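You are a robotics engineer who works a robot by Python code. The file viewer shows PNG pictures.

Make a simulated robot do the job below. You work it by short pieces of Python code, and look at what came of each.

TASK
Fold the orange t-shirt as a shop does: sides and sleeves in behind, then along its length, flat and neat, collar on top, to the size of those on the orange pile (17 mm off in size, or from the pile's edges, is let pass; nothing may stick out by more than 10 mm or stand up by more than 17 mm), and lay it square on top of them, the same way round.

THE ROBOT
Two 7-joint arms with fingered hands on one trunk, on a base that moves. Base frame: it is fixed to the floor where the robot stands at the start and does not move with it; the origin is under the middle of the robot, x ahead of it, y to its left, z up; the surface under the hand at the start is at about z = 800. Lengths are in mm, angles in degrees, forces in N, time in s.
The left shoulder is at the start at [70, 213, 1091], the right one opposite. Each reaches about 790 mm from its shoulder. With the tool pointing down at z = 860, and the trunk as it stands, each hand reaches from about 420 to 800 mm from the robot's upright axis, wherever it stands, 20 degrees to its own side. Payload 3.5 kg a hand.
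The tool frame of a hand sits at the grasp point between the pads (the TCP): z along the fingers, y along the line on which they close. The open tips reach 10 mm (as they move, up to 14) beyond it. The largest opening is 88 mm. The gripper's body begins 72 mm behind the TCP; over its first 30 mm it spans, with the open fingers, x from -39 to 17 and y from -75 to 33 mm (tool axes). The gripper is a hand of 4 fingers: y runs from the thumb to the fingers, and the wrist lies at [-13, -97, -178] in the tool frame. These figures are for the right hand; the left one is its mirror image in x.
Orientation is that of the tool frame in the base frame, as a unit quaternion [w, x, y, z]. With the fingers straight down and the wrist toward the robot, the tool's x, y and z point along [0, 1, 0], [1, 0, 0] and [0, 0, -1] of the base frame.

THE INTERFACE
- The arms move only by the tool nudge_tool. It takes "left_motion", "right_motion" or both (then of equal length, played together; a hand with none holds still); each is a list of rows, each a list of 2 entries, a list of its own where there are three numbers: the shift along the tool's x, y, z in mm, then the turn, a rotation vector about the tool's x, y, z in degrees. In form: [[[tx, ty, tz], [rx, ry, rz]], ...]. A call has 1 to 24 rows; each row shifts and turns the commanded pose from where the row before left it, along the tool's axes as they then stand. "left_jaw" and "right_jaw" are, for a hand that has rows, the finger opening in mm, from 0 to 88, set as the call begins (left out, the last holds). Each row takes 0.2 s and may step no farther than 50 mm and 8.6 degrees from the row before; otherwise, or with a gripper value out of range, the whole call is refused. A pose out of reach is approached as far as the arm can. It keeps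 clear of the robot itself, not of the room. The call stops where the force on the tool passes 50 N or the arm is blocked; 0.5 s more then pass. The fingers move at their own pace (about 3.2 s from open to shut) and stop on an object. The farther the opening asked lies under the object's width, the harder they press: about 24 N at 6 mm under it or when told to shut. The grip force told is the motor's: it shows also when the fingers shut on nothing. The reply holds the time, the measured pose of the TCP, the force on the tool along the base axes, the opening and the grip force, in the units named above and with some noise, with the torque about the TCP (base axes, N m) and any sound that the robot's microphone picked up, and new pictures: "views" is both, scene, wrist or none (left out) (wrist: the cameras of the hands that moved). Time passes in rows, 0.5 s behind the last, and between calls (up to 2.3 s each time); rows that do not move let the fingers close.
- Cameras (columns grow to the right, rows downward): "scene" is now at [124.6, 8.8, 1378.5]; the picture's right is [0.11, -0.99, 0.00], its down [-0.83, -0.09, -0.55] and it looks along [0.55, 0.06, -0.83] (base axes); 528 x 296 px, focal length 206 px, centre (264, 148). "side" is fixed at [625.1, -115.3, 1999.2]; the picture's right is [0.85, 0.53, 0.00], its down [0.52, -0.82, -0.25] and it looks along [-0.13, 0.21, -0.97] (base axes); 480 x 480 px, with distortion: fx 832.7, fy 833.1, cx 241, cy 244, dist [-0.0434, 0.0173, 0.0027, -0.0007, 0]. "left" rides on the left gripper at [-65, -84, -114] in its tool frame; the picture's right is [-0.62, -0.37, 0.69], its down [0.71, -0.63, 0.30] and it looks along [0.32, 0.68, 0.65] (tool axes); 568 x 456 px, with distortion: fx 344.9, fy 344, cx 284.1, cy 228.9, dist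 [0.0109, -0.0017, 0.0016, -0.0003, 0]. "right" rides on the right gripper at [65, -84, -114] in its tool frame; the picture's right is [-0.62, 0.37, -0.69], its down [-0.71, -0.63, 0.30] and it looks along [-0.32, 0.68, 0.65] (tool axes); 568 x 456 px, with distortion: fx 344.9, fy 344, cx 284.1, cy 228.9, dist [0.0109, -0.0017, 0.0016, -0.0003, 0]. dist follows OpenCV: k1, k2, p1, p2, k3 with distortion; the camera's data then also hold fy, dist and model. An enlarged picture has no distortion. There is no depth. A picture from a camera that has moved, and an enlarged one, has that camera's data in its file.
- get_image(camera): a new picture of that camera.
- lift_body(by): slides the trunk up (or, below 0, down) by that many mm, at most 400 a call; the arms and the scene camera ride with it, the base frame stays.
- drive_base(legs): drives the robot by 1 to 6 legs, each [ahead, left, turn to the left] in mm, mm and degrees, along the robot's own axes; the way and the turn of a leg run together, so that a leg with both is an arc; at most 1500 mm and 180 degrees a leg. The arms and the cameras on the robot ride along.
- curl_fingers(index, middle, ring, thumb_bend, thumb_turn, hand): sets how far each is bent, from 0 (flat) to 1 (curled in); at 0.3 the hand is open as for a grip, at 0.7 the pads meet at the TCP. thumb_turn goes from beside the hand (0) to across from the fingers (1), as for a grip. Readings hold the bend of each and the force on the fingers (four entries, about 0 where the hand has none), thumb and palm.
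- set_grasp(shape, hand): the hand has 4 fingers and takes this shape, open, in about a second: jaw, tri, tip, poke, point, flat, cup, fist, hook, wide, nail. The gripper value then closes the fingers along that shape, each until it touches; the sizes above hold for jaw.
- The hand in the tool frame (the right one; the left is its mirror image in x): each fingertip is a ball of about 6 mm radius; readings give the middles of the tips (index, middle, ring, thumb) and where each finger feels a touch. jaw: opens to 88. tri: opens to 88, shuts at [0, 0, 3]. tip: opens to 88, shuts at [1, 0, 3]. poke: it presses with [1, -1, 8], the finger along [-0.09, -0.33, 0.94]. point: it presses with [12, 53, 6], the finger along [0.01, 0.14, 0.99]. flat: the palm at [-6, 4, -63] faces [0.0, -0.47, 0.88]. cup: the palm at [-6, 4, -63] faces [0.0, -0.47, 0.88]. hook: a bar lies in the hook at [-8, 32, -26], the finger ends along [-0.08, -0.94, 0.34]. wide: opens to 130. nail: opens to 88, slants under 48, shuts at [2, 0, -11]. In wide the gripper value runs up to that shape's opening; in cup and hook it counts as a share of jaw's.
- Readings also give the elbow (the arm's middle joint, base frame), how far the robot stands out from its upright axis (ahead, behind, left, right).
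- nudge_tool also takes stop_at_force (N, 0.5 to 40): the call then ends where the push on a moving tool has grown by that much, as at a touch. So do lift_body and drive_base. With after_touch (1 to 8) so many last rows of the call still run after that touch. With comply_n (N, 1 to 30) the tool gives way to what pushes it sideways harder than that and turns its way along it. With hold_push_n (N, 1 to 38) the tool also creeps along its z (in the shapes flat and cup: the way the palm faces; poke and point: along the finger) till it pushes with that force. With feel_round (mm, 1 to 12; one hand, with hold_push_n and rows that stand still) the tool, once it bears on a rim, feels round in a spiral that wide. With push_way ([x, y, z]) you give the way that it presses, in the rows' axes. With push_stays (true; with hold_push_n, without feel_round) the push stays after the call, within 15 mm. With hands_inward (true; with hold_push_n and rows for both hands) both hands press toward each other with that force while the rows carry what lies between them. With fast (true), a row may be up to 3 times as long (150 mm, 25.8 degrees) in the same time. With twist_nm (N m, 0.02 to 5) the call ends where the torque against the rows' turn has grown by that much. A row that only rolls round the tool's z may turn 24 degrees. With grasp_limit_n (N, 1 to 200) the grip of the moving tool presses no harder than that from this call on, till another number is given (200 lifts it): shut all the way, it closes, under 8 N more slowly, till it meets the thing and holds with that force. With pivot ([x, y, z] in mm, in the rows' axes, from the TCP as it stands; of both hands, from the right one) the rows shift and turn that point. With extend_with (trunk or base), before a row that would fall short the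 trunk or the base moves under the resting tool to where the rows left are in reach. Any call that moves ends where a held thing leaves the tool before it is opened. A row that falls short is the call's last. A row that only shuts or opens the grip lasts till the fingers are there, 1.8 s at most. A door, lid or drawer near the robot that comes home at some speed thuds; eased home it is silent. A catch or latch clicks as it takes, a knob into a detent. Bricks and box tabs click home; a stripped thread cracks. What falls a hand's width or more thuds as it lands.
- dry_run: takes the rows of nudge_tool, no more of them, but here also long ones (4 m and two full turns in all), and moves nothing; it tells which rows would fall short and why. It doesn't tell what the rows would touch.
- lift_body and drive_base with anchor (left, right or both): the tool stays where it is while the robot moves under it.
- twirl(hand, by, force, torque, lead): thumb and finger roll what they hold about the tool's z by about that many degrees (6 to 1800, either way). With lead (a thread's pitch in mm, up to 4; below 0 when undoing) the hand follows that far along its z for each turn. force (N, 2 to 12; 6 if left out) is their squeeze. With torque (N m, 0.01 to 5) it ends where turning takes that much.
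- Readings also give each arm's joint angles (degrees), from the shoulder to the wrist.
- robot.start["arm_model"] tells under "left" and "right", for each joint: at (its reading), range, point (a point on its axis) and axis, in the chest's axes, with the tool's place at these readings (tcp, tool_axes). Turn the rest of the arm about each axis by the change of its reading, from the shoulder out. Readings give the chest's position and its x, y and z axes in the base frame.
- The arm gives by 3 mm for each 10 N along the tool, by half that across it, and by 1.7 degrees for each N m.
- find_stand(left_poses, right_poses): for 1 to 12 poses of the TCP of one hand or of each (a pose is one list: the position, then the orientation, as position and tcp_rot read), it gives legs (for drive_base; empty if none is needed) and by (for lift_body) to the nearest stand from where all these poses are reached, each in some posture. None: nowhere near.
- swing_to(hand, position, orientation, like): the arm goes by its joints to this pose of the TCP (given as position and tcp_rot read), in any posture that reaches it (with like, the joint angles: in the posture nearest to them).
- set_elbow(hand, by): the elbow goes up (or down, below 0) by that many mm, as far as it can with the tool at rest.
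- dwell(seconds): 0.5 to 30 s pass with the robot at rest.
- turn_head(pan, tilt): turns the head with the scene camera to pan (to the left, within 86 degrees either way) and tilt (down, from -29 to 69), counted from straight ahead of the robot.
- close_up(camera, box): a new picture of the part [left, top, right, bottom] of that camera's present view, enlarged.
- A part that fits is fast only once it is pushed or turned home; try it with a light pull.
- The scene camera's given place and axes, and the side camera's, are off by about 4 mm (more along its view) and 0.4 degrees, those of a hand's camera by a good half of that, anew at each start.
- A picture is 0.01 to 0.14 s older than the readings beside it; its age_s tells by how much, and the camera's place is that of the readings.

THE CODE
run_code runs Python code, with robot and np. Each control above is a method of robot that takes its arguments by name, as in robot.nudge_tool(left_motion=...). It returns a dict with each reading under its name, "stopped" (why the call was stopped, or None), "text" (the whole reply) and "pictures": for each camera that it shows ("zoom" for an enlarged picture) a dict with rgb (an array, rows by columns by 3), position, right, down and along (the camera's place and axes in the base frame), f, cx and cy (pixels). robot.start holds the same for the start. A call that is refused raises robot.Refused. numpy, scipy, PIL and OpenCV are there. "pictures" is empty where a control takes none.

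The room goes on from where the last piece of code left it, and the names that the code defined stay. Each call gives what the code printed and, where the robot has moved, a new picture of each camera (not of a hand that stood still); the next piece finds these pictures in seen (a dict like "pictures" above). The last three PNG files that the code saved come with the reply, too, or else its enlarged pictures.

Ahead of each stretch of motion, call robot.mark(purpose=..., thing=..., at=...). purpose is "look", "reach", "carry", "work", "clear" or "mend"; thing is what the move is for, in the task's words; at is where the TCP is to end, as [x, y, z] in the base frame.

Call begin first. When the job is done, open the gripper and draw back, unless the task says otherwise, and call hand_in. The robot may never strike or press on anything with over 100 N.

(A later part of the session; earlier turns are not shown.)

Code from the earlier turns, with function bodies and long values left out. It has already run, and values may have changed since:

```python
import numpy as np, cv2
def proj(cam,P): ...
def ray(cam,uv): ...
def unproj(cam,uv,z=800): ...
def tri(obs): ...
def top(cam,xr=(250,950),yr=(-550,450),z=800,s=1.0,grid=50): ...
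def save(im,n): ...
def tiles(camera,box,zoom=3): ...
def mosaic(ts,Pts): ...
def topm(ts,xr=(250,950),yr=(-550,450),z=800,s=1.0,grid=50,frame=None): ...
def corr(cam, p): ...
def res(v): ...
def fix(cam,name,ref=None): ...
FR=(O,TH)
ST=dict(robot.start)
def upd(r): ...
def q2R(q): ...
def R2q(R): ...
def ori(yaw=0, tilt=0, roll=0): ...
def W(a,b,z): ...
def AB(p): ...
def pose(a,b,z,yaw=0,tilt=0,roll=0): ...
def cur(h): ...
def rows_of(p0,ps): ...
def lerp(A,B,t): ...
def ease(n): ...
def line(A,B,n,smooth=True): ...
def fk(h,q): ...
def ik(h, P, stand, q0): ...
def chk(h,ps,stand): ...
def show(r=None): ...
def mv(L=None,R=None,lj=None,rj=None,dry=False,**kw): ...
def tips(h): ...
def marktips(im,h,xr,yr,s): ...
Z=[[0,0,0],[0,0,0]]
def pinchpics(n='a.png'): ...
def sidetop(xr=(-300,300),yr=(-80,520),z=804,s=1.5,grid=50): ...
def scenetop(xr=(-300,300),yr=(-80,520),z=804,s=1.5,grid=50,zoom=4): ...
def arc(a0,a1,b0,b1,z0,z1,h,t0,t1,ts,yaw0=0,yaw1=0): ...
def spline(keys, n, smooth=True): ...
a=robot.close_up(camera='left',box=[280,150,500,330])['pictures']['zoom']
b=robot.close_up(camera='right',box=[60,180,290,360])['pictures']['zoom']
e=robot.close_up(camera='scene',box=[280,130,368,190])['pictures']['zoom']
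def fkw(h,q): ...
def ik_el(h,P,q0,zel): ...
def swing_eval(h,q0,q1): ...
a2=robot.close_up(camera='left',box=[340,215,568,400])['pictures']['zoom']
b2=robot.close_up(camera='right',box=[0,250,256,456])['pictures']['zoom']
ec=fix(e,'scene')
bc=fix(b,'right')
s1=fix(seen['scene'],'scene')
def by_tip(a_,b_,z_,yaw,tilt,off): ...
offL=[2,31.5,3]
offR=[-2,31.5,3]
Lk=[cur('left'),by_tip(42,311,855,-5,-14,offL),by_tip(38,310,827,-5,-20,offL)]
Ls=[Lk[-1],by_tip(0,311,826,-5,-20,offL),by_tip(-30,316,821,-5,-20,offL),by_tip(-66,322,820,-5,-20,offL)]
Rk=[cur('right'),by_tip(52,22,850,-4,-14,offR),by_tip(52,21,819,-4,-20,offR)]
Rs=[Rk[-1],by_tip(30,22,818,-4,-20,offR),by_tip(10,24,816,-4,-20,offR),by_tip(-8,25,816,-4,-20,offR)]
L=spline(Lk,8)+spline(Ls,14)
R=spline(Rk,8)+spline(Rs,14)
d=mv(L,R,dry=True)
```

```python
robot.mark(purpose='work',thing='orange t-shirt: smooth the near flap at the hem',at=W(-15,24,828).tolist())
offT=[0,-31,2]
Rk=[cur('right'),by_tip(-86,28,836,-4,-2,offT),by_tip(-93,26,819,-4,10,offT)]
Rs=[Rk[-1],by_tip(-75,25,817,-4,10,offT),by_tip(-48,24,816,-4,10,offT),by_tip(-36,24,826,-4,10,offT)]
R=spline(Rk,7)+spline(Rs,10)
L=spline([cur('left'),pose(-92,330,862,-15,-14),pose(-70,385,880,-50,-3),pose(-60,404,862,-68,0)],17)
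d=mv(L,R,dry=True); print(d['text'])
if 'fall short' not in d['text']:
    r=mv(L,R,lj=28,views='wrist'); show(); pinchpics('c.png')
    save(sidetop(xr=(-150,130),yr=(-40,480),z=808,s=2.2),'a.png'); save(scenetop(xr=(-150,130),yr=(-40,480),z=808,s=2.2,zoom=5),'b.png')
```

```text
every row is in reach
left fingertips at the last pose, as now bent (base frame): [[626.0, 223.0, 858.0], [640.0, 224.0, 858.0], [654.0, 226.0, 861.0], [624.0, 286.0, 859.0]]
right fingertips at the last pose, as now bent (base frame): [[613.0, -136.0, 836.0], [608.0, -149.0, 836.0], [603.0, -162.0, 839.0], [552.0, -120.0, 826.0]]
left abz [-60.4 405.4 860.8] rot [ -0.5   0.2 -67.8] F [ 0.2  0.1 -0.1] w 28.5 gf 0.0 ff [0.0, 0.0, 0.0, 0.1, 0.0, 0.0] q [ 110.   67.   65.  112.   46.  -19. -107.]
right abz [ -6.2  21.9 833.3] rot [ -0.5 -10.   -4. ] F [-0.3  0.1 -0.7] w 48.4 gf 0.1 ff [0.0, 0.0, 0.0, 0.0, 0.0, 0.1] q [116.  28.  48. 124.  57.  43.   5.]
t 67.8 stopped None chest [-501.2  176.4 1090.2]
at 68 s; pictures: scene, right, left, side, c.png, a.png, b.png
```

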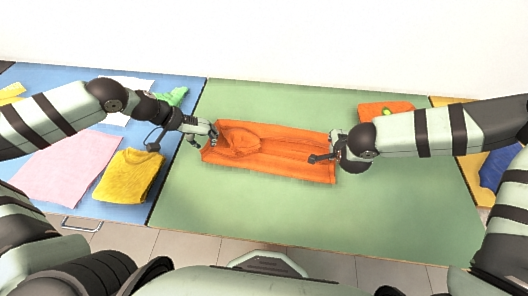

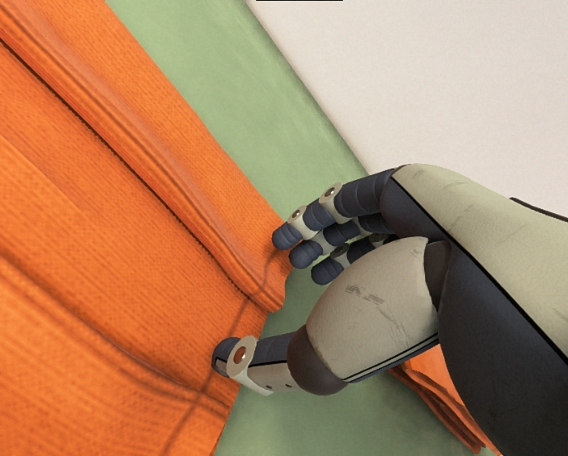

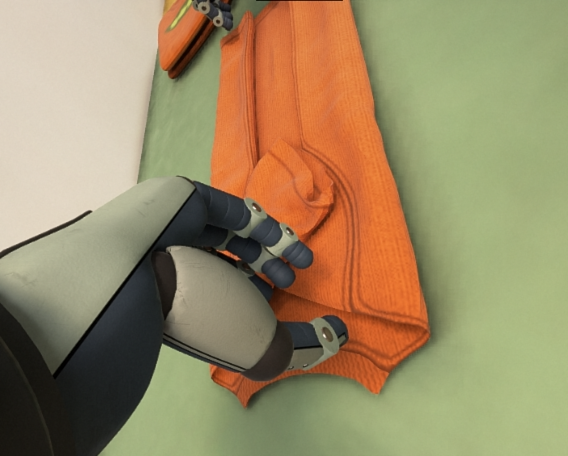

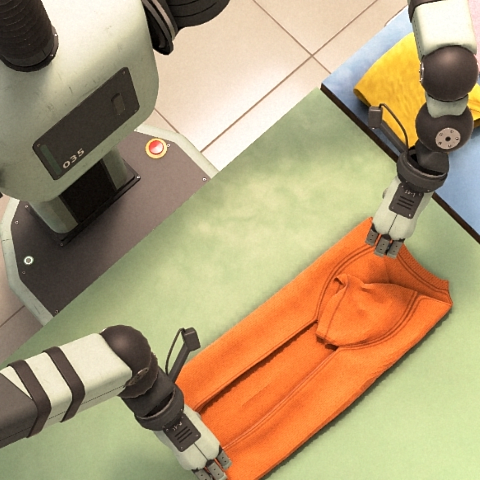

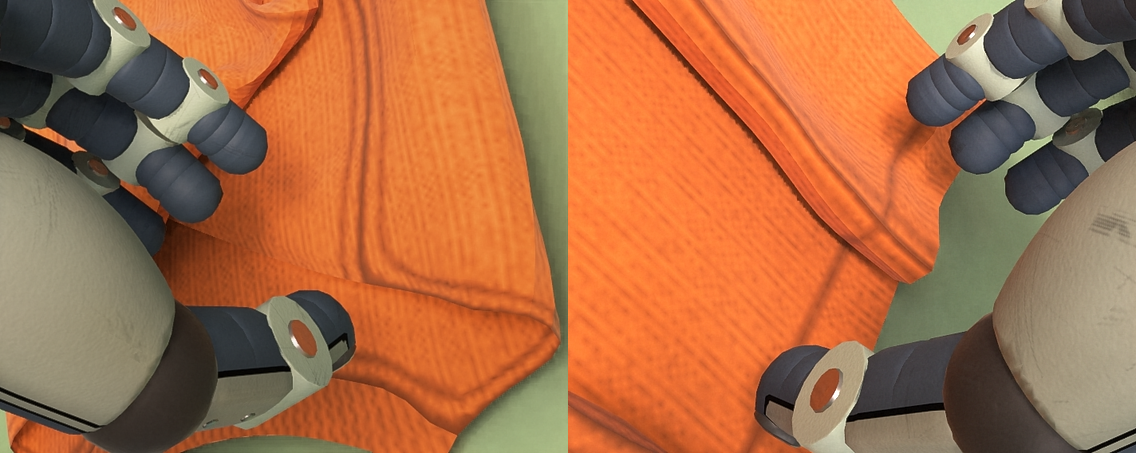

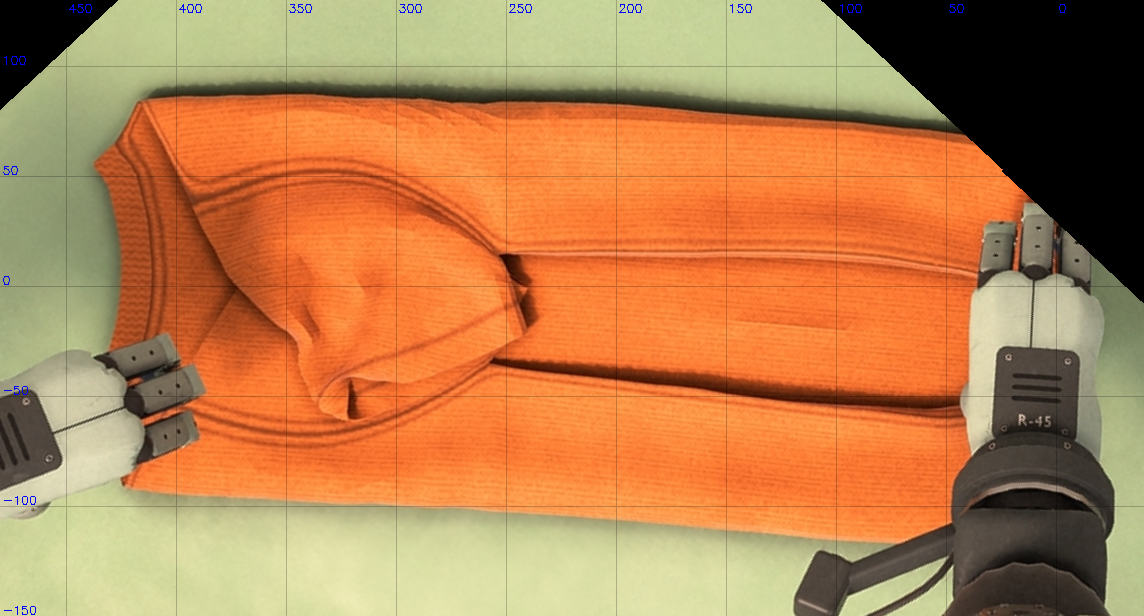

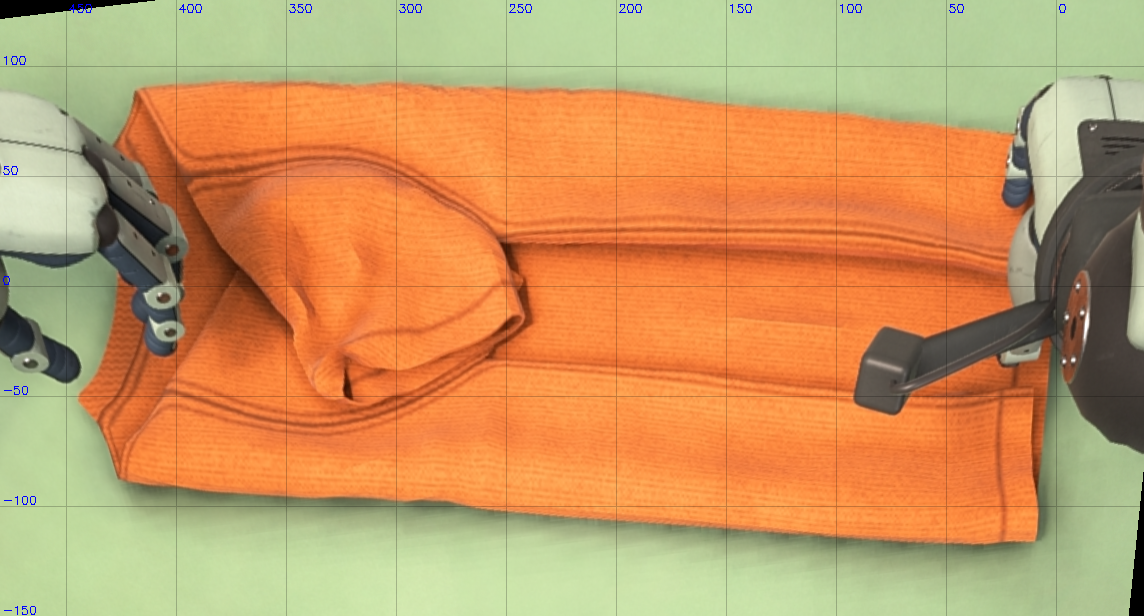

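```python
def larc(p0,p1,h,y0,y1,t0,t1,ts):
    out=[]
    for t in ts:
        u=0.55*t+0.45*(1-np.cos(np.pi*t))/2
        out.append(pose(p0[0]+(p1[0]-p0[0])*u,p0[1]+(p1[1]-p0[1])*u,p0[2]+(p1[2]-p0[2])*t+h*np.sin(np.pi*t),y0+(y1-y0)*t,t0+(t1-t0)*t))
    return out
tsd=np.arange(1,11)/10
for yr in (62,72,80):
    Rk=[cur('right'),pose(10,80,885,10,0),pose(50,300,890,yr-15,0),pose(63,397,850,yr,0),pose(63,397,815,yr,0)]
    d=mv(None,spline(Rk,8)+larc((63,385,812),(36,52,835),140,yr,85,0,35,tsd)+[pose(33,0,835,85,10)],dry=True); print(yr,d['text'].split('\n')[0])
for yl,y1,t1 in ((-80,-90,-45),(-80,-75,-45),(-80,-75,-30),(-70,-60,-30)):
    d=mv([pose(-68,402,815,yl,0)]+larc((-68,390,810),(-95,62,835),140,yl,y1,0,t1,tsd)+[pose(-98,0,835,y1,0)],None,dry=True); print(yl,y1,t1,d['text'].split('\n')[0])
save(np.hstack([topm([fix(t,'left') for t in tiles('left',[190,150,450,456],2)],xr=(-110,110),yr=(340,460),z=806,s=3.5,grid=20,frame=FR),sidetop(xr=(-110,110),yr=(340,460),z=806,s=3.5,grid=20),scenetop(xr=(-110,110),yr=(340,460),z=806,s=3.5,grid=20,zoom=6)]),'a.png')
```

```text
62 right hand would fall short: row 7, 8 (row 7: joint 2 at its end (1 is at the shoulder); short by 8.0 mm and 1.0 degrees; another posture of the arm reaches the last pose; with extend_with the robot looks for a place from which the rows are in reach)
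72 right hand would fall short: row 7, 8 (row 7: joint 2 at its end (1 is at the shoulder); short by 13.0 mm and 2.0 degrees; another posture of the arm reaches the last pose; with extend_with the robot looks for a place from which the rows are in reach)
80 right hand would fall short: row 7, 8, 9 (row 7: joint 2 at its end (1 is at the shoulder); short by 19.0 mm and 2.0 degrees; another posture of the arm reaches the last pose; with extend_with the robot looks for a place from which the rows are in reach)
-80 -90 -45 left hand would fall short: row 9, 10, 11, 12 (row 9: the arm would meet the other arm; short by 11.0 mm and 1.0 degrees; the last pose is in reach with the trunk moved by 150.0 mm; with extend_with the robot looks for a place from which the rows are in reach)
-80 -75 -45 left hand would fall short: row 9, 10, 11, 12 (row 9: the arm would meet the other arm; short by 4.0 mm and 0.0 degrees; the last pose is in reach with the trunk moved by -300.0 mm; with extend_with the robot looks for a place from which the rows are in reach)
-80 -75 -30 left hand would fall short: row 10, 11, 12 (row 10: the arm would meet the other arm; short by 39.0 mm and 3.0 degrees; the last pose is in reach with the trunk moved by -300.0 mm; with extend_with the robot looks for a place from which the rows are in reach)
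-70 -60 -30 left hand would fall short: row 10, 11, 12 (row 10: the arm would meet the other arm; short by 6.0 mm and 0.0 degrees; the last pose is in reach with the trunk moved by -300.0 mm; with extend_with the robot looks for a place from which the rows are in reach)
at 68 s; pictures: scene, side, a.png
```

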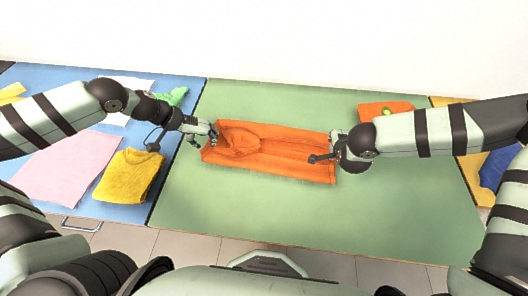

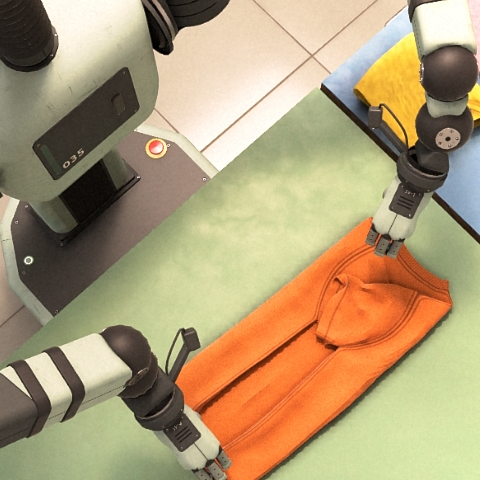

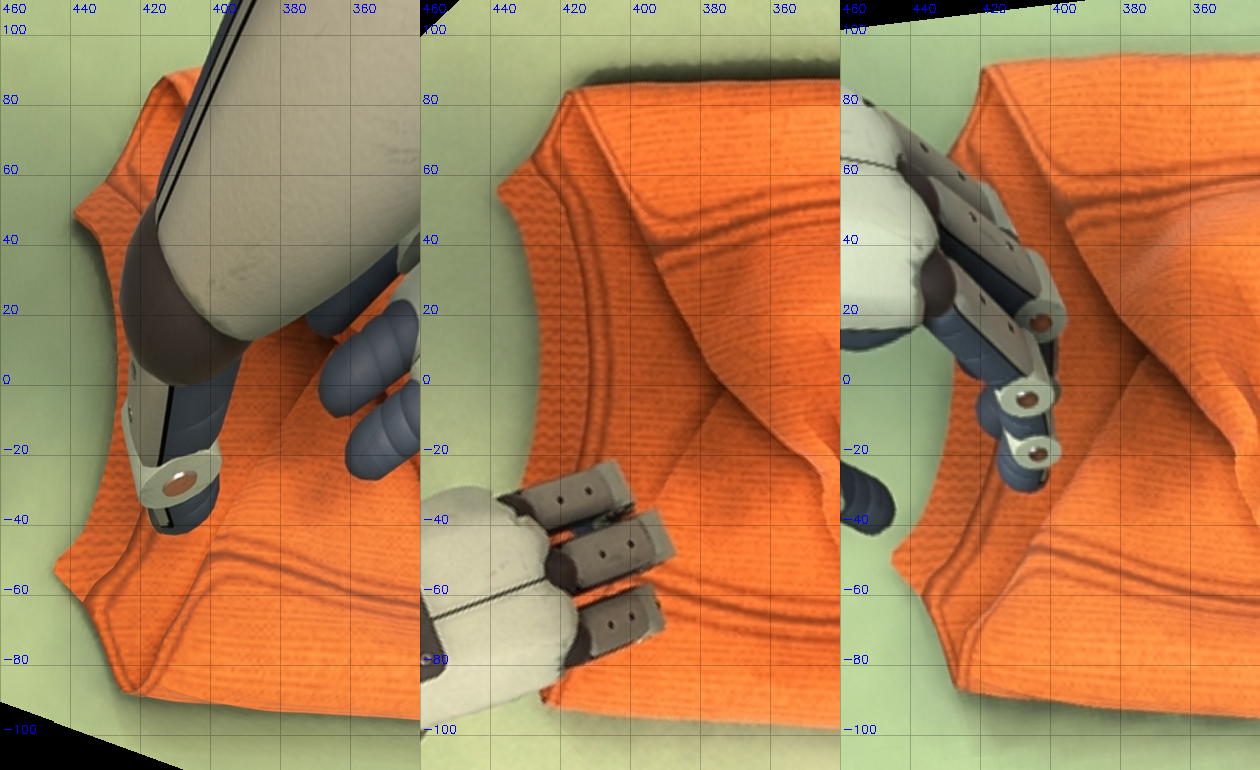

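```python
for yr,yl,yr1,yl1,tl in ((50,-75,85,-85,-45),(55,-75,85,-75,-45),(45,-75,85,-65,-40),(55,-75,85,-90,-30)):
    Rk=[cur('right'),pose(10,80,885,10,0),pose(50,300,890,yr-15,0),pose(63,397,850,yr,0),pose(63,397,812,yr,0)]
    R=spline(Rk,8)+larc((58,388,812),(36,52,835),140,yr,yr1,0,35,tsd)+[pose(33,0,835,yr1,10)]
    L=line(cur('left'),pose(-68,402,812,yl,0),8)+larc((-66,390,810),(-92,62,835),140,yl,yl1,0,tl,tsd)+[pose(-95,10,835,yl1,-10)]
    d=mv(L,R,dry=True); print(yr,yl,yr1,yl1,tl,[x for x in d['text'].split('\n') if 'fingertips' not in x])
```

```text
50 -75 85 -85 -45 ["left hand would fall short: row 17, 18, 19 (row 17: the arm would meet the robot's body; short by 19.0 mm and 2.0 degrees; the last pose is in reach with the trunk moved by -300.0 mm; with extend_with the robot looks for a place from which the rows are in reach)", 'right hand would fall short: row 7, 8 (row 7: joint 2 at its end (1 is at the shoulder); short by 8.0 mm and 1.0 degrees; another posture of the arm reaches the last pose; with extend_with the robot looks for a place from which the rows are in reach)']
55 -75 85 -75 -45 ["left hand would fall short: row 17, 18, 19 (row 17: the arm would meet the robot's body; short by 17.0 mm and 2.0 degrees; the last pose is in reach with the trunk moved by -300.0 mm; with extend_with the robot looks for a place from which the rows are in reach)", 'right hand would fall short: row 7, 8 (row 7: joint 2 at its end (1 is at the shoulder); short by 8.0 mm and 1.0 degrees; another posture of the arm reaches the last pose; with extend_with the robot looks for a place from which the rows are in reach)']
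45 -75 85 -65 -40 ['left hand would fall short: row 18 (row 18: joint 2, 5 at its end (1 is at the shoulder); short by 24.0 mm and 2.0 degrees; the last pose is in reach with the trunk moved by -300.0 mm; with extend_with the robot looks for a place from which the rows are in reach)', 'right hand would fall short: row 7, 8 (row 7: joint 2 at its end (1 is at the shoulder); short by 10.0 mm and 1.0 degrees; another posture of the arm reaches the last pose; with extend_with the robot looks for a place from which the rows are in reach)']
55 -75 85 -90 -30 ['right hand would fall short: row 7, 8 (row 7: joint 2 at its end (1 is at the shoulder); short by 8.0 mm and 1.0 degrees; another posture of the arm reaches the last pose; with extend_with the robot looks for a place from which the rows are in reach)']
at 68 s; pictures: scene, side
```

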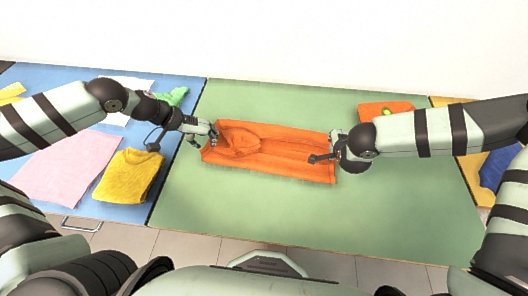

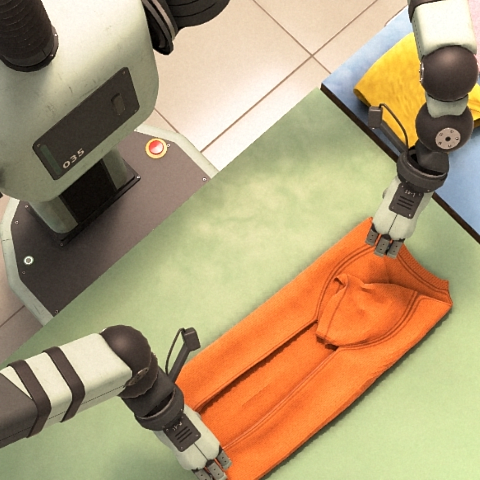

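```python
def pl(P): return P[0].tolist()+R2q(P[1]).tolist()
for yr,tl in ((55,-30),(65,-35)):
    Rp=[pose(63,397,850,yr),pose(63,397,810,yr),pose(48,220,965,75,18),pose(36,52,835,85,35),pose(33,0,835,85,10)]
    Lp=[pose(-68,402,850,-75),pose(-68,402,810,-75),pose(-80,226,965,-82,-15),pose(-92,62,835,-90,tl),pose(-95,10,835,-90,-10)]
    d=robot.find_stand(left_poses=[pl(p) for p in Lp],right_poses=[pl(p) for p in Rp]); print(d['text'])
def margins(h,ps,stand):
    q=np.array(ST[h+'_joint angles'],float); out=[]
    for P in ps:
        q,e=ik(h,P,stand,q); out.append(f"{e:.0f}/j2:{q[1]:.0f}/el{q[3]:.0f}")
    return out
for st in [(-501,176,0.45,1090),(-501,176,0.45,1010),(-501,176,0.45,1170),(-480,176,0.45,1090),(-501,210,0.45,1090),(-501,176,6,1090),(-530,176,0.45,1090)]:
    print(st,margins('right',Rp,st),margins('left',Lp,st))
```

```text
legs: [[150.0, 0.0, 0.0]]
by: 0.0
legs: [[150.0, 0.0, 0.0]]
by: 0.0
(-501, 176, 0.45, 1090) ['14/j2:-19/el40', '16/j2:-19/el38', '0/j2:27/el84', '0/j2:48/el74', '0/j2:46/el77'] ['0/j2:65/el110', '0/j2:64/el108', '0/j2:27/el106', '9/j2:-19/el62', '0/j2:-8/el74']
(-501, 176, 0.45, 1010) ['13/j2:-19/el43', '13/j2:-19/el42', '0/j2:25/el82', '0/j2:51/el82', '0/j2:45/el82'] ['0/j2:65/el110', '0/j2:66/el111', '0/j2:25/el98', '9/j2:-19/el66', '0/j2:-8/el77']
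(-501, 176, 0.45, 1170) ['20/j2:-19/el36', '25/j2:-19/el33', '0/j2:26/el81', '0/j2:40/el60', '0/j2:42/el68'] ['0/j2:62/el105', '0/j2:60/el101', '0/j2:27/el109', '11/j2:-19/el55', '0/j2:-9/el67']
(-480, 176, 0.45, 1090) ['6/j2:-19/el43', '8/j2:-19/el40', '0/j2:29/el90', '0/j2:51/el81', '0/j2:50/el84'] ['0/j2:69/el115', '0/j2:68/el113', '0/j2:29/el112', '5/j2:-19/el67', '0/j2:-7/el81']
(-501, 210, 0.45, 1090) ['0/j2:-19/el47', '0/j2:-19/el40', '0/j2:29/el88', '0/j2:48/el72', '0/j2:44/el78'] ['0/j2:61/el112', '0/j2:60/el111', '0/j2:22/el103', '26/j2:-19/el63', '0/j2:-15/el65']
(-501, 176, 6, 1090) ['0/j2:-18/el48', '0/j2:-19/el45', '0/j2:25/el93', '0/j2:48/el78', '0/j2:40/el86'] ['0/j2:56/el105', '0/j2:55/el103', '0/j2:20/el100', '27/j2:-19/el67', '0/j2:-16/el67']
(-530, 176, 0.45, 1090) ['26/j2:-19/el37', '29/j2:-19/el35', '0/j2:23/el74', '0/j2:42/el64', '0/j2:39/el68'] ['0/j2:60/el103', '0/j2:59/el101', '0/j2:25/el98', '15/j2:-19/el57', '0/j2:-10/el65']
at 68 s; pictures: scene, side
```

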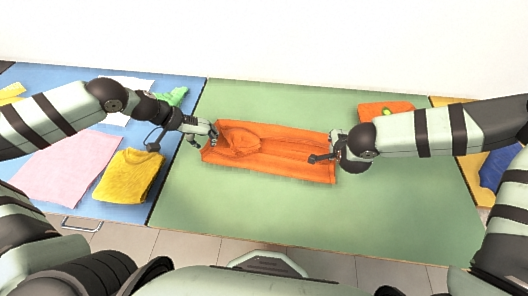

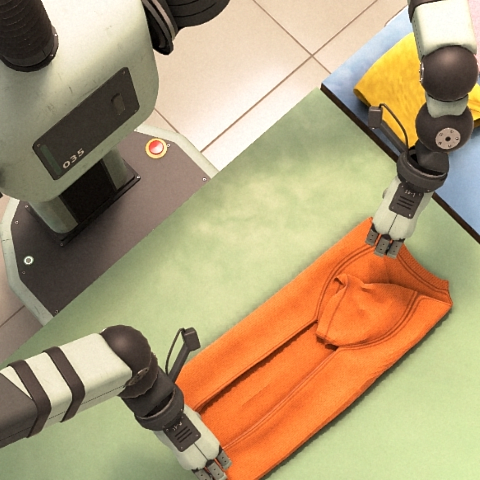

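```python
sd=fix(robot.get_image(camera='side')['pictures']['side'],'side')
for z in (850,900,950,1000,1100): print(z,AB(unproj(sd,[(115,158),(75,185),(130,135),(150,110)],z))[:,:2].round().tolist())
z1=robot.close_up(camera='side',box=[0,20,260,280])['pictures']['zoom']; save(cv2.resize(z1['rgb'],None,fx=1.5,fy=1.5),'a.png')
for st in [(-455,180,0.45,1090),(-445,180,0.45,1090),(-430,180,0.45,1090)]:
    print(st,margins('right',Rp,st),margins('left',Lp,st))
```

```text
850 [[-404.0, 201.0], [-412.0, 131.0], [-416.0, 240.0], [-426.0, 288.0]]
900 [[-385.0, 194.0], [-393.0, 128.0], [-397.0, 232.0], [-406.0, 278.0]]
950 [[-366.0, 187.0], [-373.0, 124.0], [-377.0, 224.0], [-386.0, 267.0]]
1000 [[-347.0, 181.0], [-354.0, 120.0], [-357.0, 215.0], [-366.0, 257.0]]
1100 [[-309.0, 167.0], [-315.0, 113.0], [-318.0, 198.0], [-326.0, 236.0]]
(-455, 180, 0.45, 1090) ['0/j2:-19/el56', '0/j2:-19/el52', '0/j2:30/el100', '0/j2:53/el89', '0/j2:49/el94'] ['0/j2:73/el121', '0/j2:71/el119', '0/j2:30/el118', '5/j2:-19/el73', '0/j2:-7/el86']
(-445, 180, 0.45, 1090) ['0/j2:-19/el61', '0/j2:-19/el57', '0/j2:29/el103', '0/j2:52/el91', '0/j2:48/el97'] ['0/j2:74/el124', '0/j2:73/el121', '0/j2:31/el120', '4/j2:-19/el75', '0/j2:-7/el88']
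(-430, 180, 0.45, 1090) ['0/j2:-18/el66', '0/j2:-19/el63', '0/j2:28/el107', '0/j2:53/el95', '0/j2:47/el101'] ['0/j2:77/el127', '0/j2:75/el125', '0/j2:31/el124', '3/j2:-19/el79', '0/j2:-7/el92']
at 68 s; pictures: a.png
```

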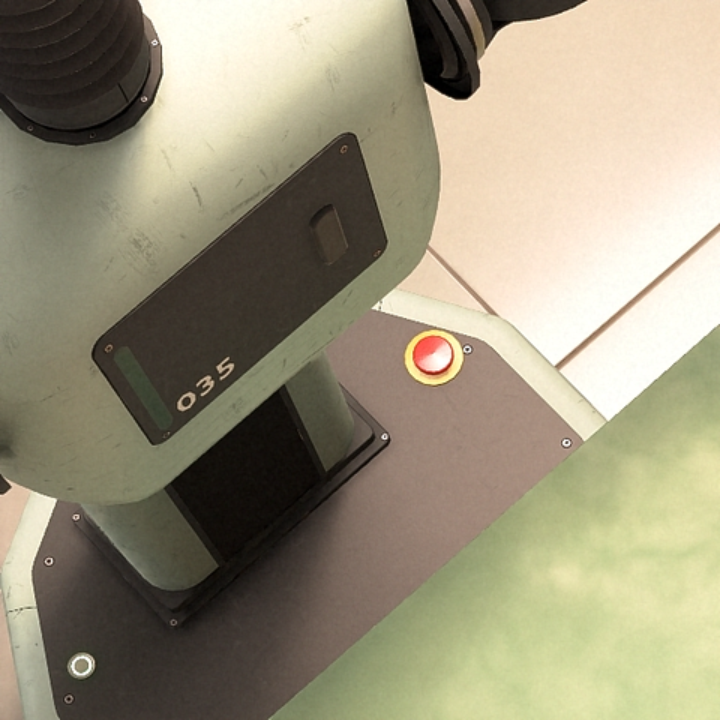

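```python
robot.mark(purpose='reach',thing='orange t-shirt: both shoulders',at=W(63,397,812).tolist())
R=spline([cur('right'),pose(-2,60,875,5,4),pose(0,200,895,30,0),pose(2,320,885,52,0)],13)
d=mv(None,R,dry=True); print(d['text'].split('\n')[0])
if 'fall short' not in d['text']:
    r=mv(None,R,rj=28); show()
    r=upd(robot.drive_base(legs=[[55,0,0]],anchor='left')); show(); print(r['text'][-300:])
```

```text
every row is in reach
left abz [-60.3 405.2 861. ] rot [ -0.5   0.2 -67.8] F [-0.1  0.1  0. ] w 28.5 gf 0.1 ff [0.1, 0.1, 0.1, 0.1, 0.0, 0.0] q [ 110.   67.   65.  112.   46.  -19. -107.]
right abz [  1.9 319.8 885.8] rot [-0.   0.2 51.9] F [ 0.1  0.1 -0.3] w 28.3 gf 0.0 ff [0.1, 0.1, 0.0, 0.1, 0.0, 0.1] q [114.  -3.  62.  84.  35.  -2. -47.]
t 70.9 stopped None chest [-501.   177.6 1091.1]
left abz [-59.5 404.6 861.8] rot [ -0.4   0.  -67.9] F [0.2 0.1 0. ] w 28.5 gf 0.0 ff [0.0, 0.0, 0.0, 0.1, 0.0, 0.0] q [ 114.   76.   64.  125.   49.  -15. -104.]
right abz [ 58.3 320.3 886.6] rot [-0.1  0.1 51.7] F [-0.   0.1 -0.4] w 28.3 gf 0.0 ff [0.1, 0.1, 0.1, 0.0, 0.0, 0.0] q [114.  -3.  63.  84.  35.  -2. -47.]
t 72.8 stopped None chest [-445.7  177.7 1091.2]
1.1, 1195.9]
trunk travel left (down, up): [-655.0, 185.0]
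robot x, y, heading: [191.7, 134.6, -14.5]
stands out: [560.0, 260.0, 560.0, 270.0]
chest position: [196.6, 133.6, 1091.2]
chest axes: [[0.9679, -0.2512, -0.0024], [0.2512, 0.9679, -0.0018], [0.0028, 0.0011, 1.0]]
head pan, tilt: [6.4, 56.4]
at 73 s; pictures: scene, right, side
```

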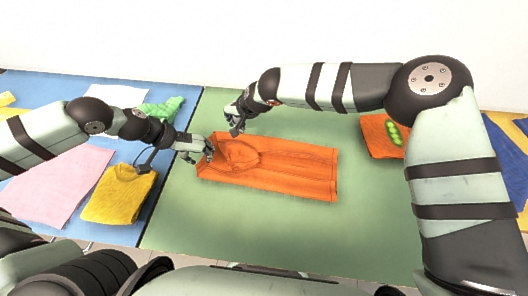

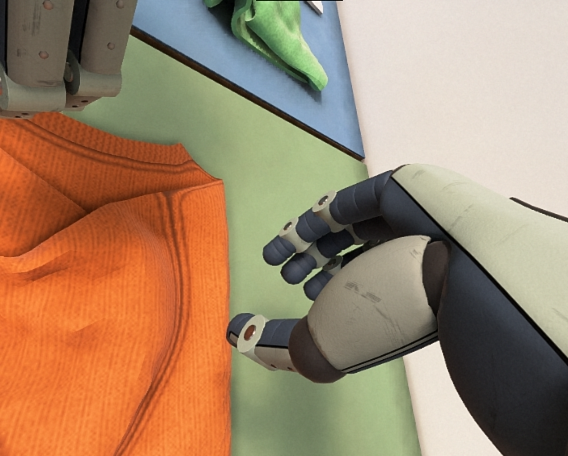

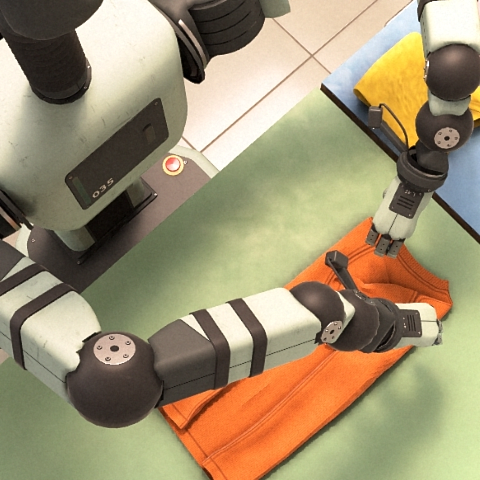

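```python
save(scenetop(xr=(-150,130),yr=(-40,480),z=806,s=2.4,zoom=5,grid=20),'b.png')
save(np.hstack([topm([fix(t,'left') for t in tiles('left',[190,150,450,456],2)],xr=(-110,110),yr=(340,460),z=806,s=3.5,grid=20,frame=FR),topm([fix(t,'right') for t in tiles('right',[0,60,280,400],2)],xr=(-110,110),yr=(340,460),z=806,s=3.5,grid=20,frame=FR)]),'a.png')
for yr,yl,yr1,yl1,tl in ((65,-75,88,-90,-35),(65,-75,88,-90,-42),(72,-75,88,-85,-35)):
    Rk=[cur('right'),pose(63,397,850,yr,0),pose(63,397,812,yr,0)]
    R=spline(Rk,8)+larc((58,388,812),(36,52,835),140,yr,yr1,0,38,tsd)+[pose(33,0,835,yr1,10)]
    L=line(cur('left'),pose(-68,402,812,yl,0),8)+larc((-66,390,810),(-92,62,835),140,yl,yl1,0,tl,tsd)+[pose(-95,10,835,yl1,-10)]
    d=mv(L,R,dry=True); print(yr,yl,yr1,yl1,tl,[x for x in d['text'].split('\n') if 'fingertips' not in x])
```

```text
65 -75 88 -90 -35 ['every row is in reach']
65 -75 88 -90 -42 ['left hand would fall short: row 18 (row 18: joint 2, 5 at its end (1 is at the shoulder); short by 23.0 mm and 2.0 degrees; the last pose is in reach with the trunk moved by 100.0 mm; with extend_with the robot looks for a place from which the rows are in reach)']
72 -75 88 -85 -35 ['every row is in reach']
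at 73 s; pictures: scene, side, b.png, a.png
```

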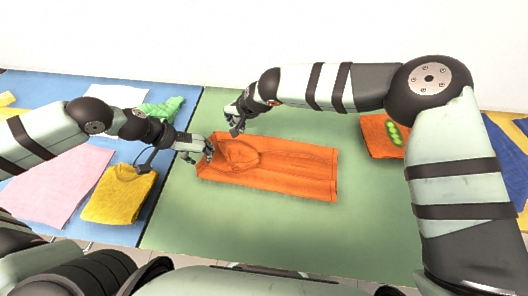

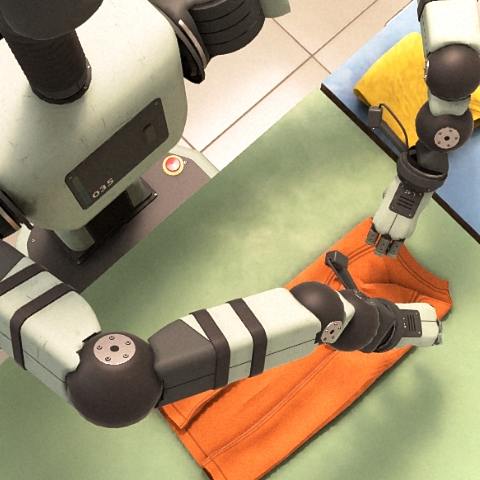

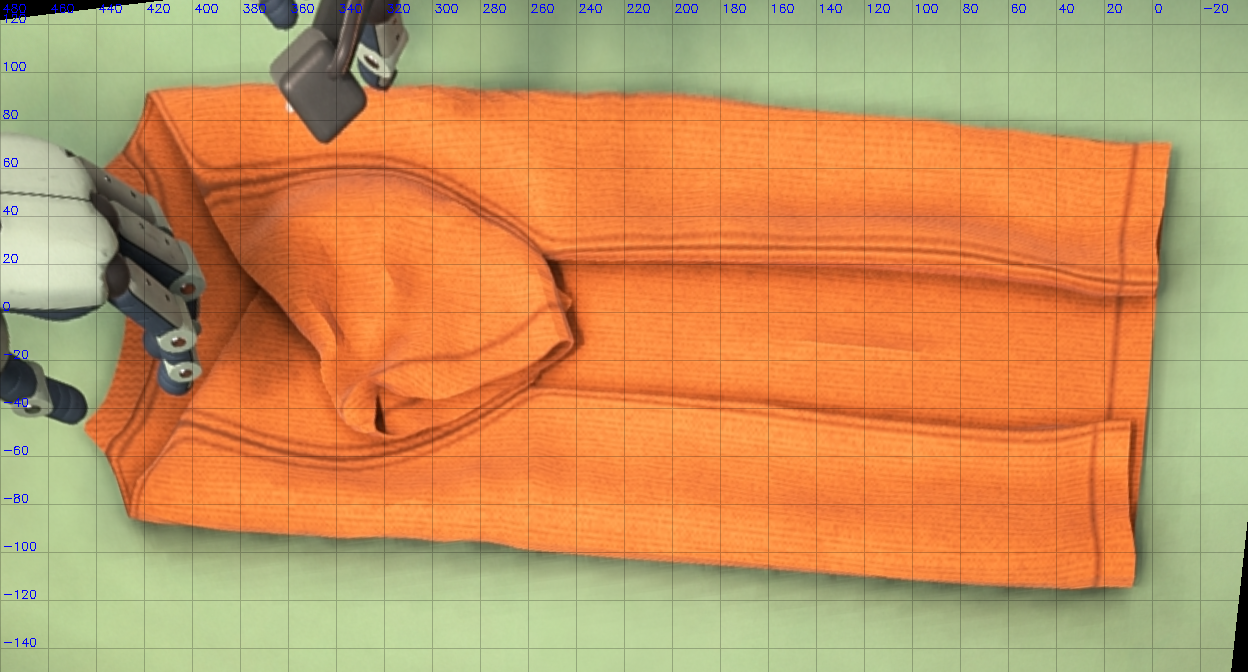

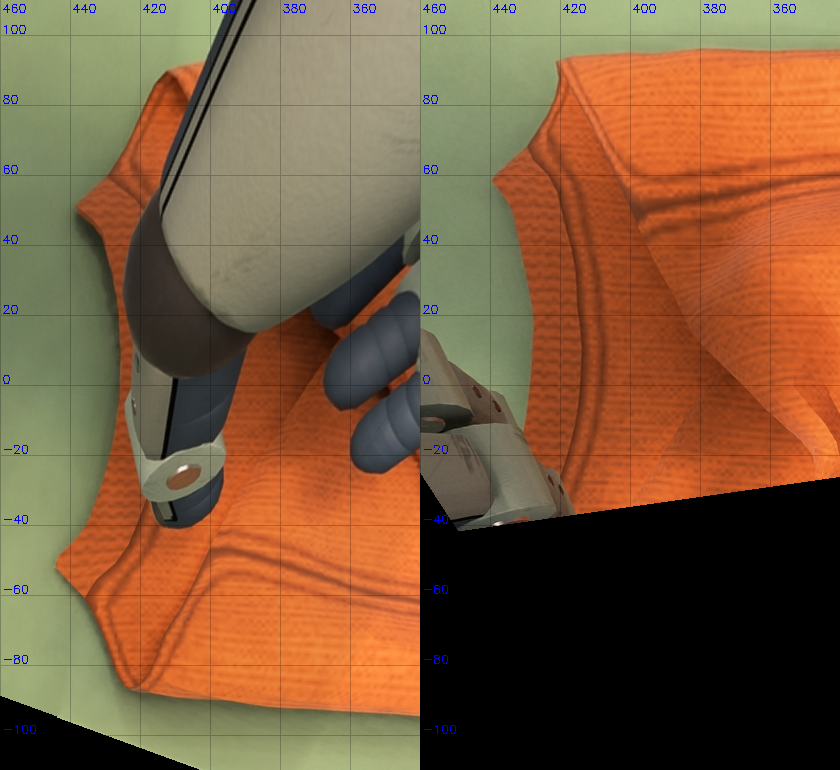

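```python
gL=pose(-65,402,822,-75); gR=pose(63,398,822,68)
R=spline([cur('right'),pose(62,385,865,64),pose(63,398,840,68),gR],9)
L=spline([cur('left'),pose(-65,402,840,-75),gL],9)
r=mv(L,R); show()
r=upd(robot.nudge_tool(left_motion=[Z]*6,right_motion=[Z]*6,hold_push_n=7,views='wrist')); show(); pinchpics()
print(AB(tips('left')),AB(tips('right')))
```

```text
left abz [-64.6 401.6 822. ] rot [ -0.3   0.2 -74.9] F [-0.4 -0.1  0.3] w 28.5 gf 0.1 ff [0.1, 0.0, 0.0, 0.1, 0.0, 0.0] q [ 108.   73.   60.  122.   44.  -15. -114.]
right abz [ 64.4 397.1 822.7] rot [ 0.2 -0.1 68.1] F [-0.1  0.2  0. ] w 28.3 gf 0.1 ff [0.0, 0.1, 0.0, 0.0, 0.0, 0.0] q [102. -19.  55.  57.  23. -16. -62.]
t 75.7 stopped None chest [-444.8  178.4 1091.3]
left abz [-63.8 400.4 808.9] rot [ -0.3  -0.4 -75. ] F [-1.1  0.2  8.7] w 28.6 gf 0.1 ff [0.0, 0.0, 0.0, 0.0, 0.0, 0.0] q [ 106.   72.   59.  121.   41.  -14. -116.]
right abz [ 64.2 397.4 813.9] rot [ 0.1 -0.2 67.9] F [-0.4  0.4  8.1] w 27.5 gf 0.0 ff [0.1, 0.0, 0.1, 0.0, 0.0, 0.1] q [100. -19.  54.  56.  22. -16. -62.]
t 77.5 stopped None chest [-446.7  177.5 1091.3]
[[-63.59 380.3  805.56]
 [-50.29 384.39 806.25]
 [-36.29 386.21 810.27]
 [-68.   419.92 806.84]] [[ 67.48 417.73 811.09]
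 [ 79.47 412.44 811.29]
 [ 94.43 407.54 813.41]
 [ 56.73 378.71 811.01]]
at 78 s; pictures: scene, right, left, side, a.png
```

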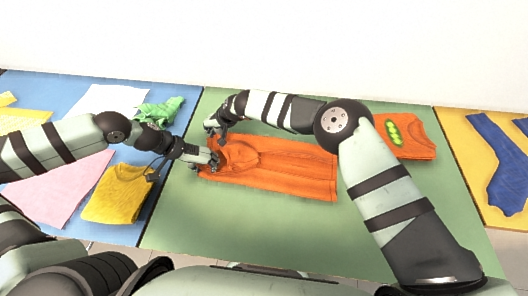

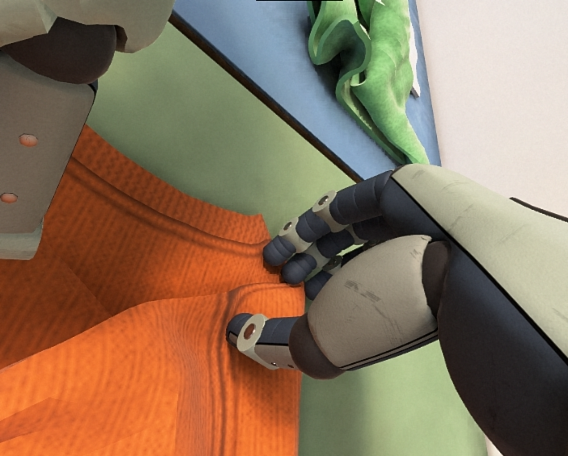

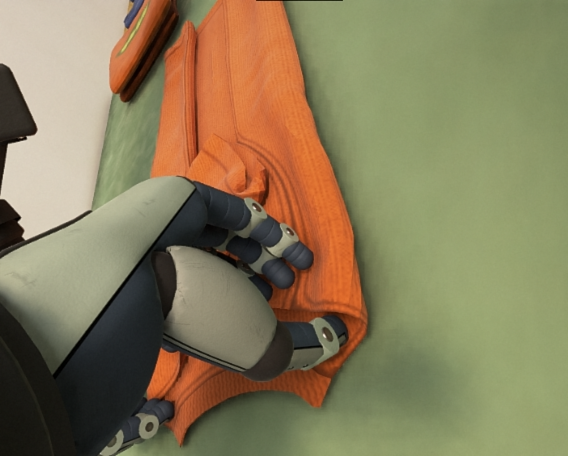

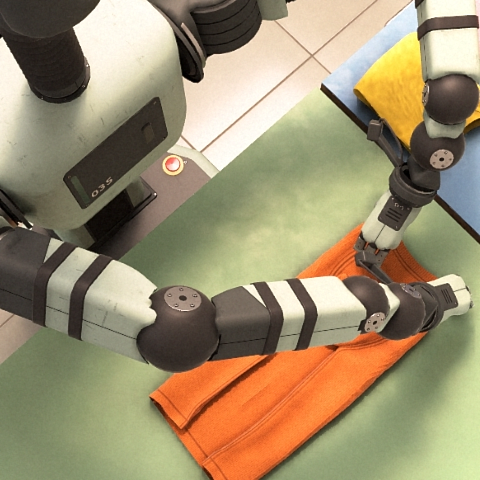

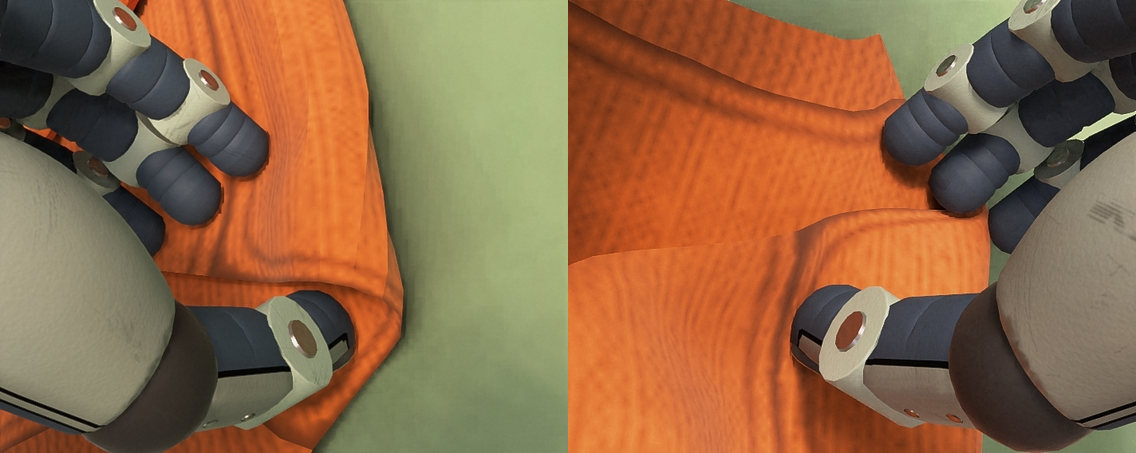

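```python
robot.mark(purpose='work',thing='orange t-shirt: fold along its length, collar over to the hem',at=W(36,52,835).tolist())
rl=[[[0,3.2,0],[0,0,0]]]*5+[Z]*3; rr=[[[0,-2.4,0],[0,0,0]]]*5+[Z]*3
r=upd(robot.nudge_tool(left_motion=rl,right_motion=rr,left_jaw=0,right_jaw=0,hold_push_n=7,grasp_limit_n=12,views='wrist')); show(); pinchpics()
print(ST['left_fingertips'],ST['right_fingertips']); print(AB(tips('left')),AB(tips('right')))
save(sidetop(xr=(-150,130),yr=(-40,480),z=806,s=2.2),'b.png')
```

```text
left abz [-59.2 384.4 809. ] rot [  0.1  -0.2 -75.1] F [-0.2 -0.6  7.3] w 0.0 gf 12.1 ff [0.0, 0.0, 0.0, 0.0, 0.0, 0.0] q [ 106.   70.   59.  121.   40.  -12. -113.]
right abz [ 59.7 386.1 814.6] rot [ 0.1 -0.2 68. ] F [-1.  -1.1  6.2] w 0.0 gf 12.3 ff [0.1, 0.1, 0.0, 0.1, 0.1, 0.1] q [102. -16.  54.  61.  22. -14. -62.]
t 79.6 stopped None chest [-446.4  177.1 1091.2]
[[-3.2, 1.2, 3.2], [9.6, 0.7, 3.6], [22.3, -1.1, 0.4], [2.5, -10.4, 2.7]] [[6.1, 2.9, 3.6], [-9.4, 3.8, 4.2], [-22.6, -1.9, 0.9], [0.2, -5.8, 3.9]]
[[-62.   382.41 805.79]
 [-49.76 386.18 805.44]
 [-37.96 391.19 808.69]
 [-59.48 395.09 806.29]] [[ 55.16 391.13 811.01]
 [ 69.87 386.15 810.42]
 [ 79.96 375.9  813.71]
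 [ 57.37 380.85 810.67]]
at 80 s; pictures: scene, right, left, side, a.png, b.png
```

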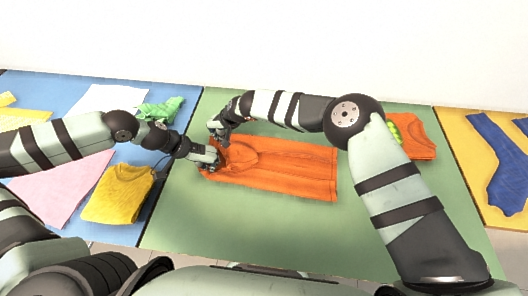

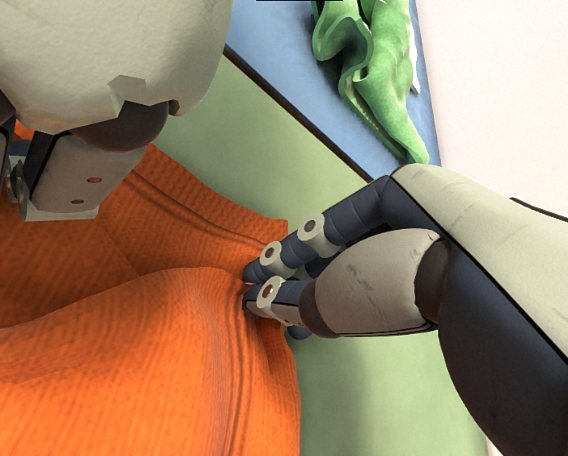

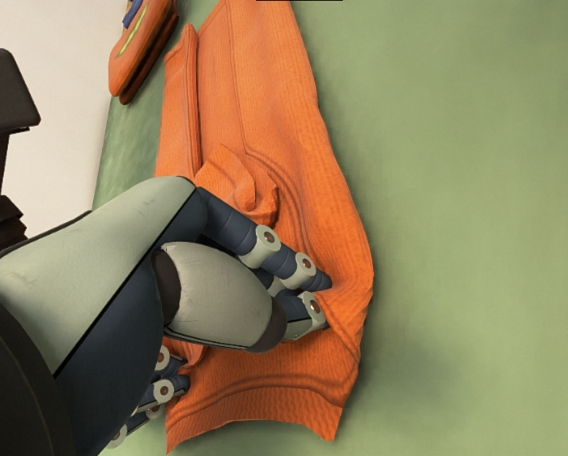

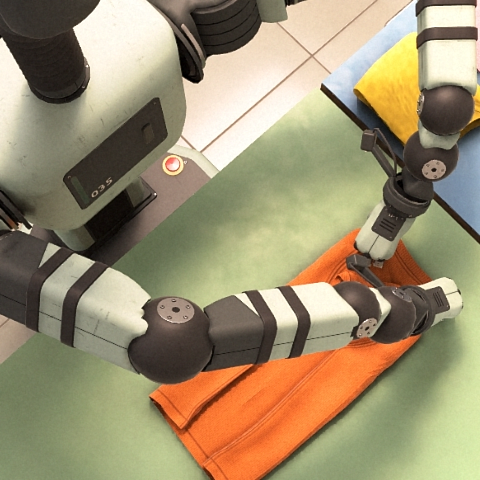

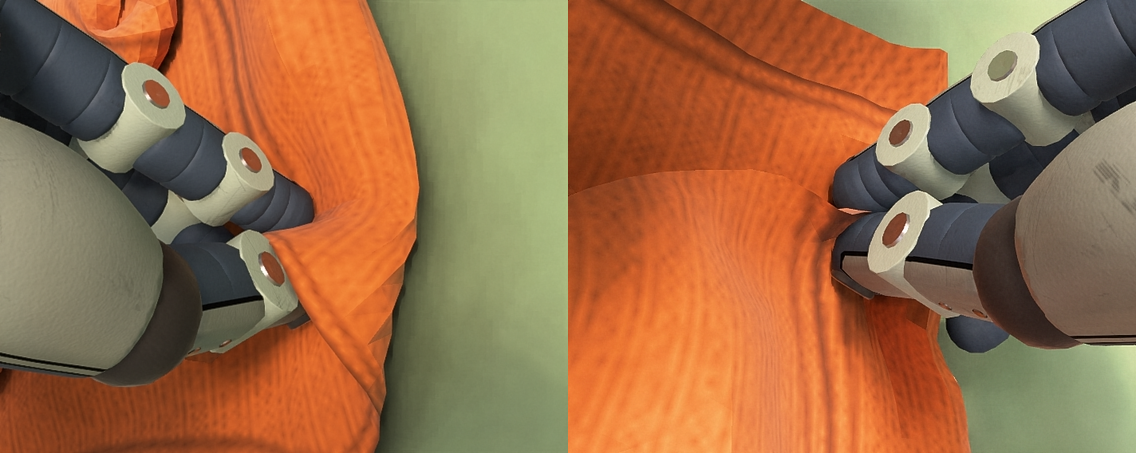

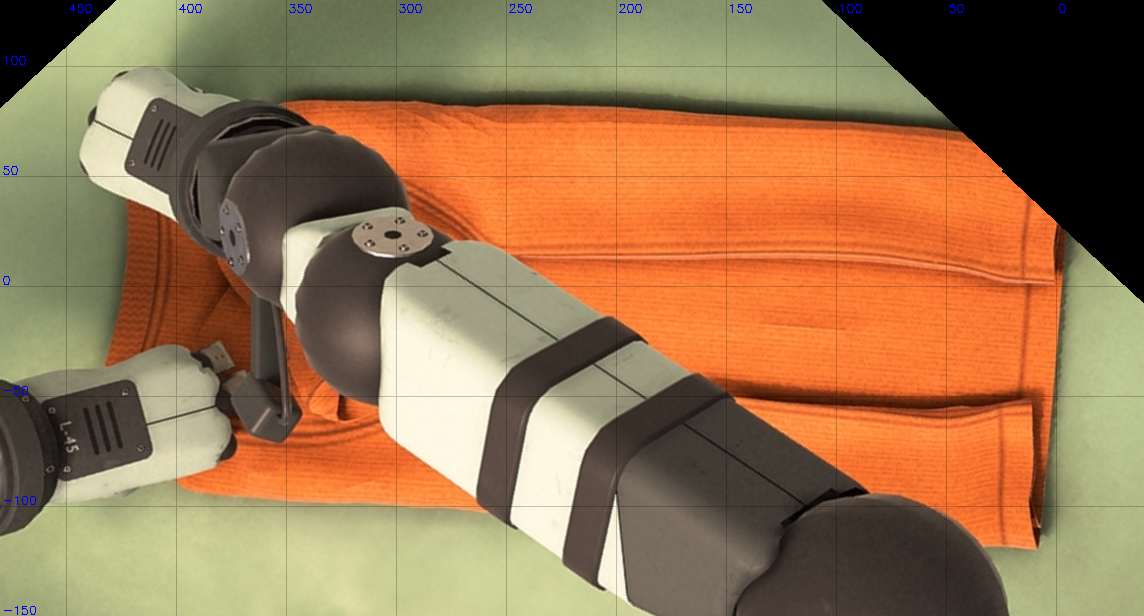

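```python
pL0=AB(cur('left')[0]); pR0=AB(cur('right')[0])
pL1=np.array([-84,58,836.]); pR1=np.array([36,52,839.])
ts=np.arange(1,5)/28
L=larc(pL0,pL1,140,-75,-88,0,-35,ts); R=larc(pR0,pR1,140,68,86,0,38,ts)
r=mv(L,R,views='wrist'); show(); pinchpics()
z=robot.close_up(camera='scene',box=[180,115,290,195])['pictures']['zoom']; save(cv2.resize(z['rgb'],None,fx=2,fy=2,interpolation=cv2.INTER_CUBIC),'b.png')
print(ST['left_fingertips'],ST['right_fingertips'])
```

```text
left abz [-62.2 353.2 870.3] rot [  2.8   4.5 -76.5] F [-0.3  0.  -0.3] w 0.0 gf 11.6 ff [0.0, 0.0, 0.0, 0.0, 0.1, 0.1] q [116.  62.  64. 126.  49. -15. -99.]
right abz [ 57.8 352.6 875.4] rot [ 3.4 -4.3 70.6] F [-0.2  0.3 -0.3] w 0.0 gf 11.9 ff [0.1, 0.0, 0.0, 0.0, 0.0, 0.1] q [110.  -4.  57.  77.  18. -12. -63.]
t 81.7 stopped None chest [-444.8  177.9 1091.2]
[[-4.3, 0.4, 3.6], [8.6, 0.1, 2.5], [22.3, -1.1, 0.4], [1.6, -9.8, 4.6]] [[0.9, 2.4, 2.7], [-10.2, 4.9, 5.5], [-22.6, -1.9, 0.9], [-2.3, -4.4, 2.8]]
at 82 s; pictures: scene, right, left, side, a.png, b.png
```

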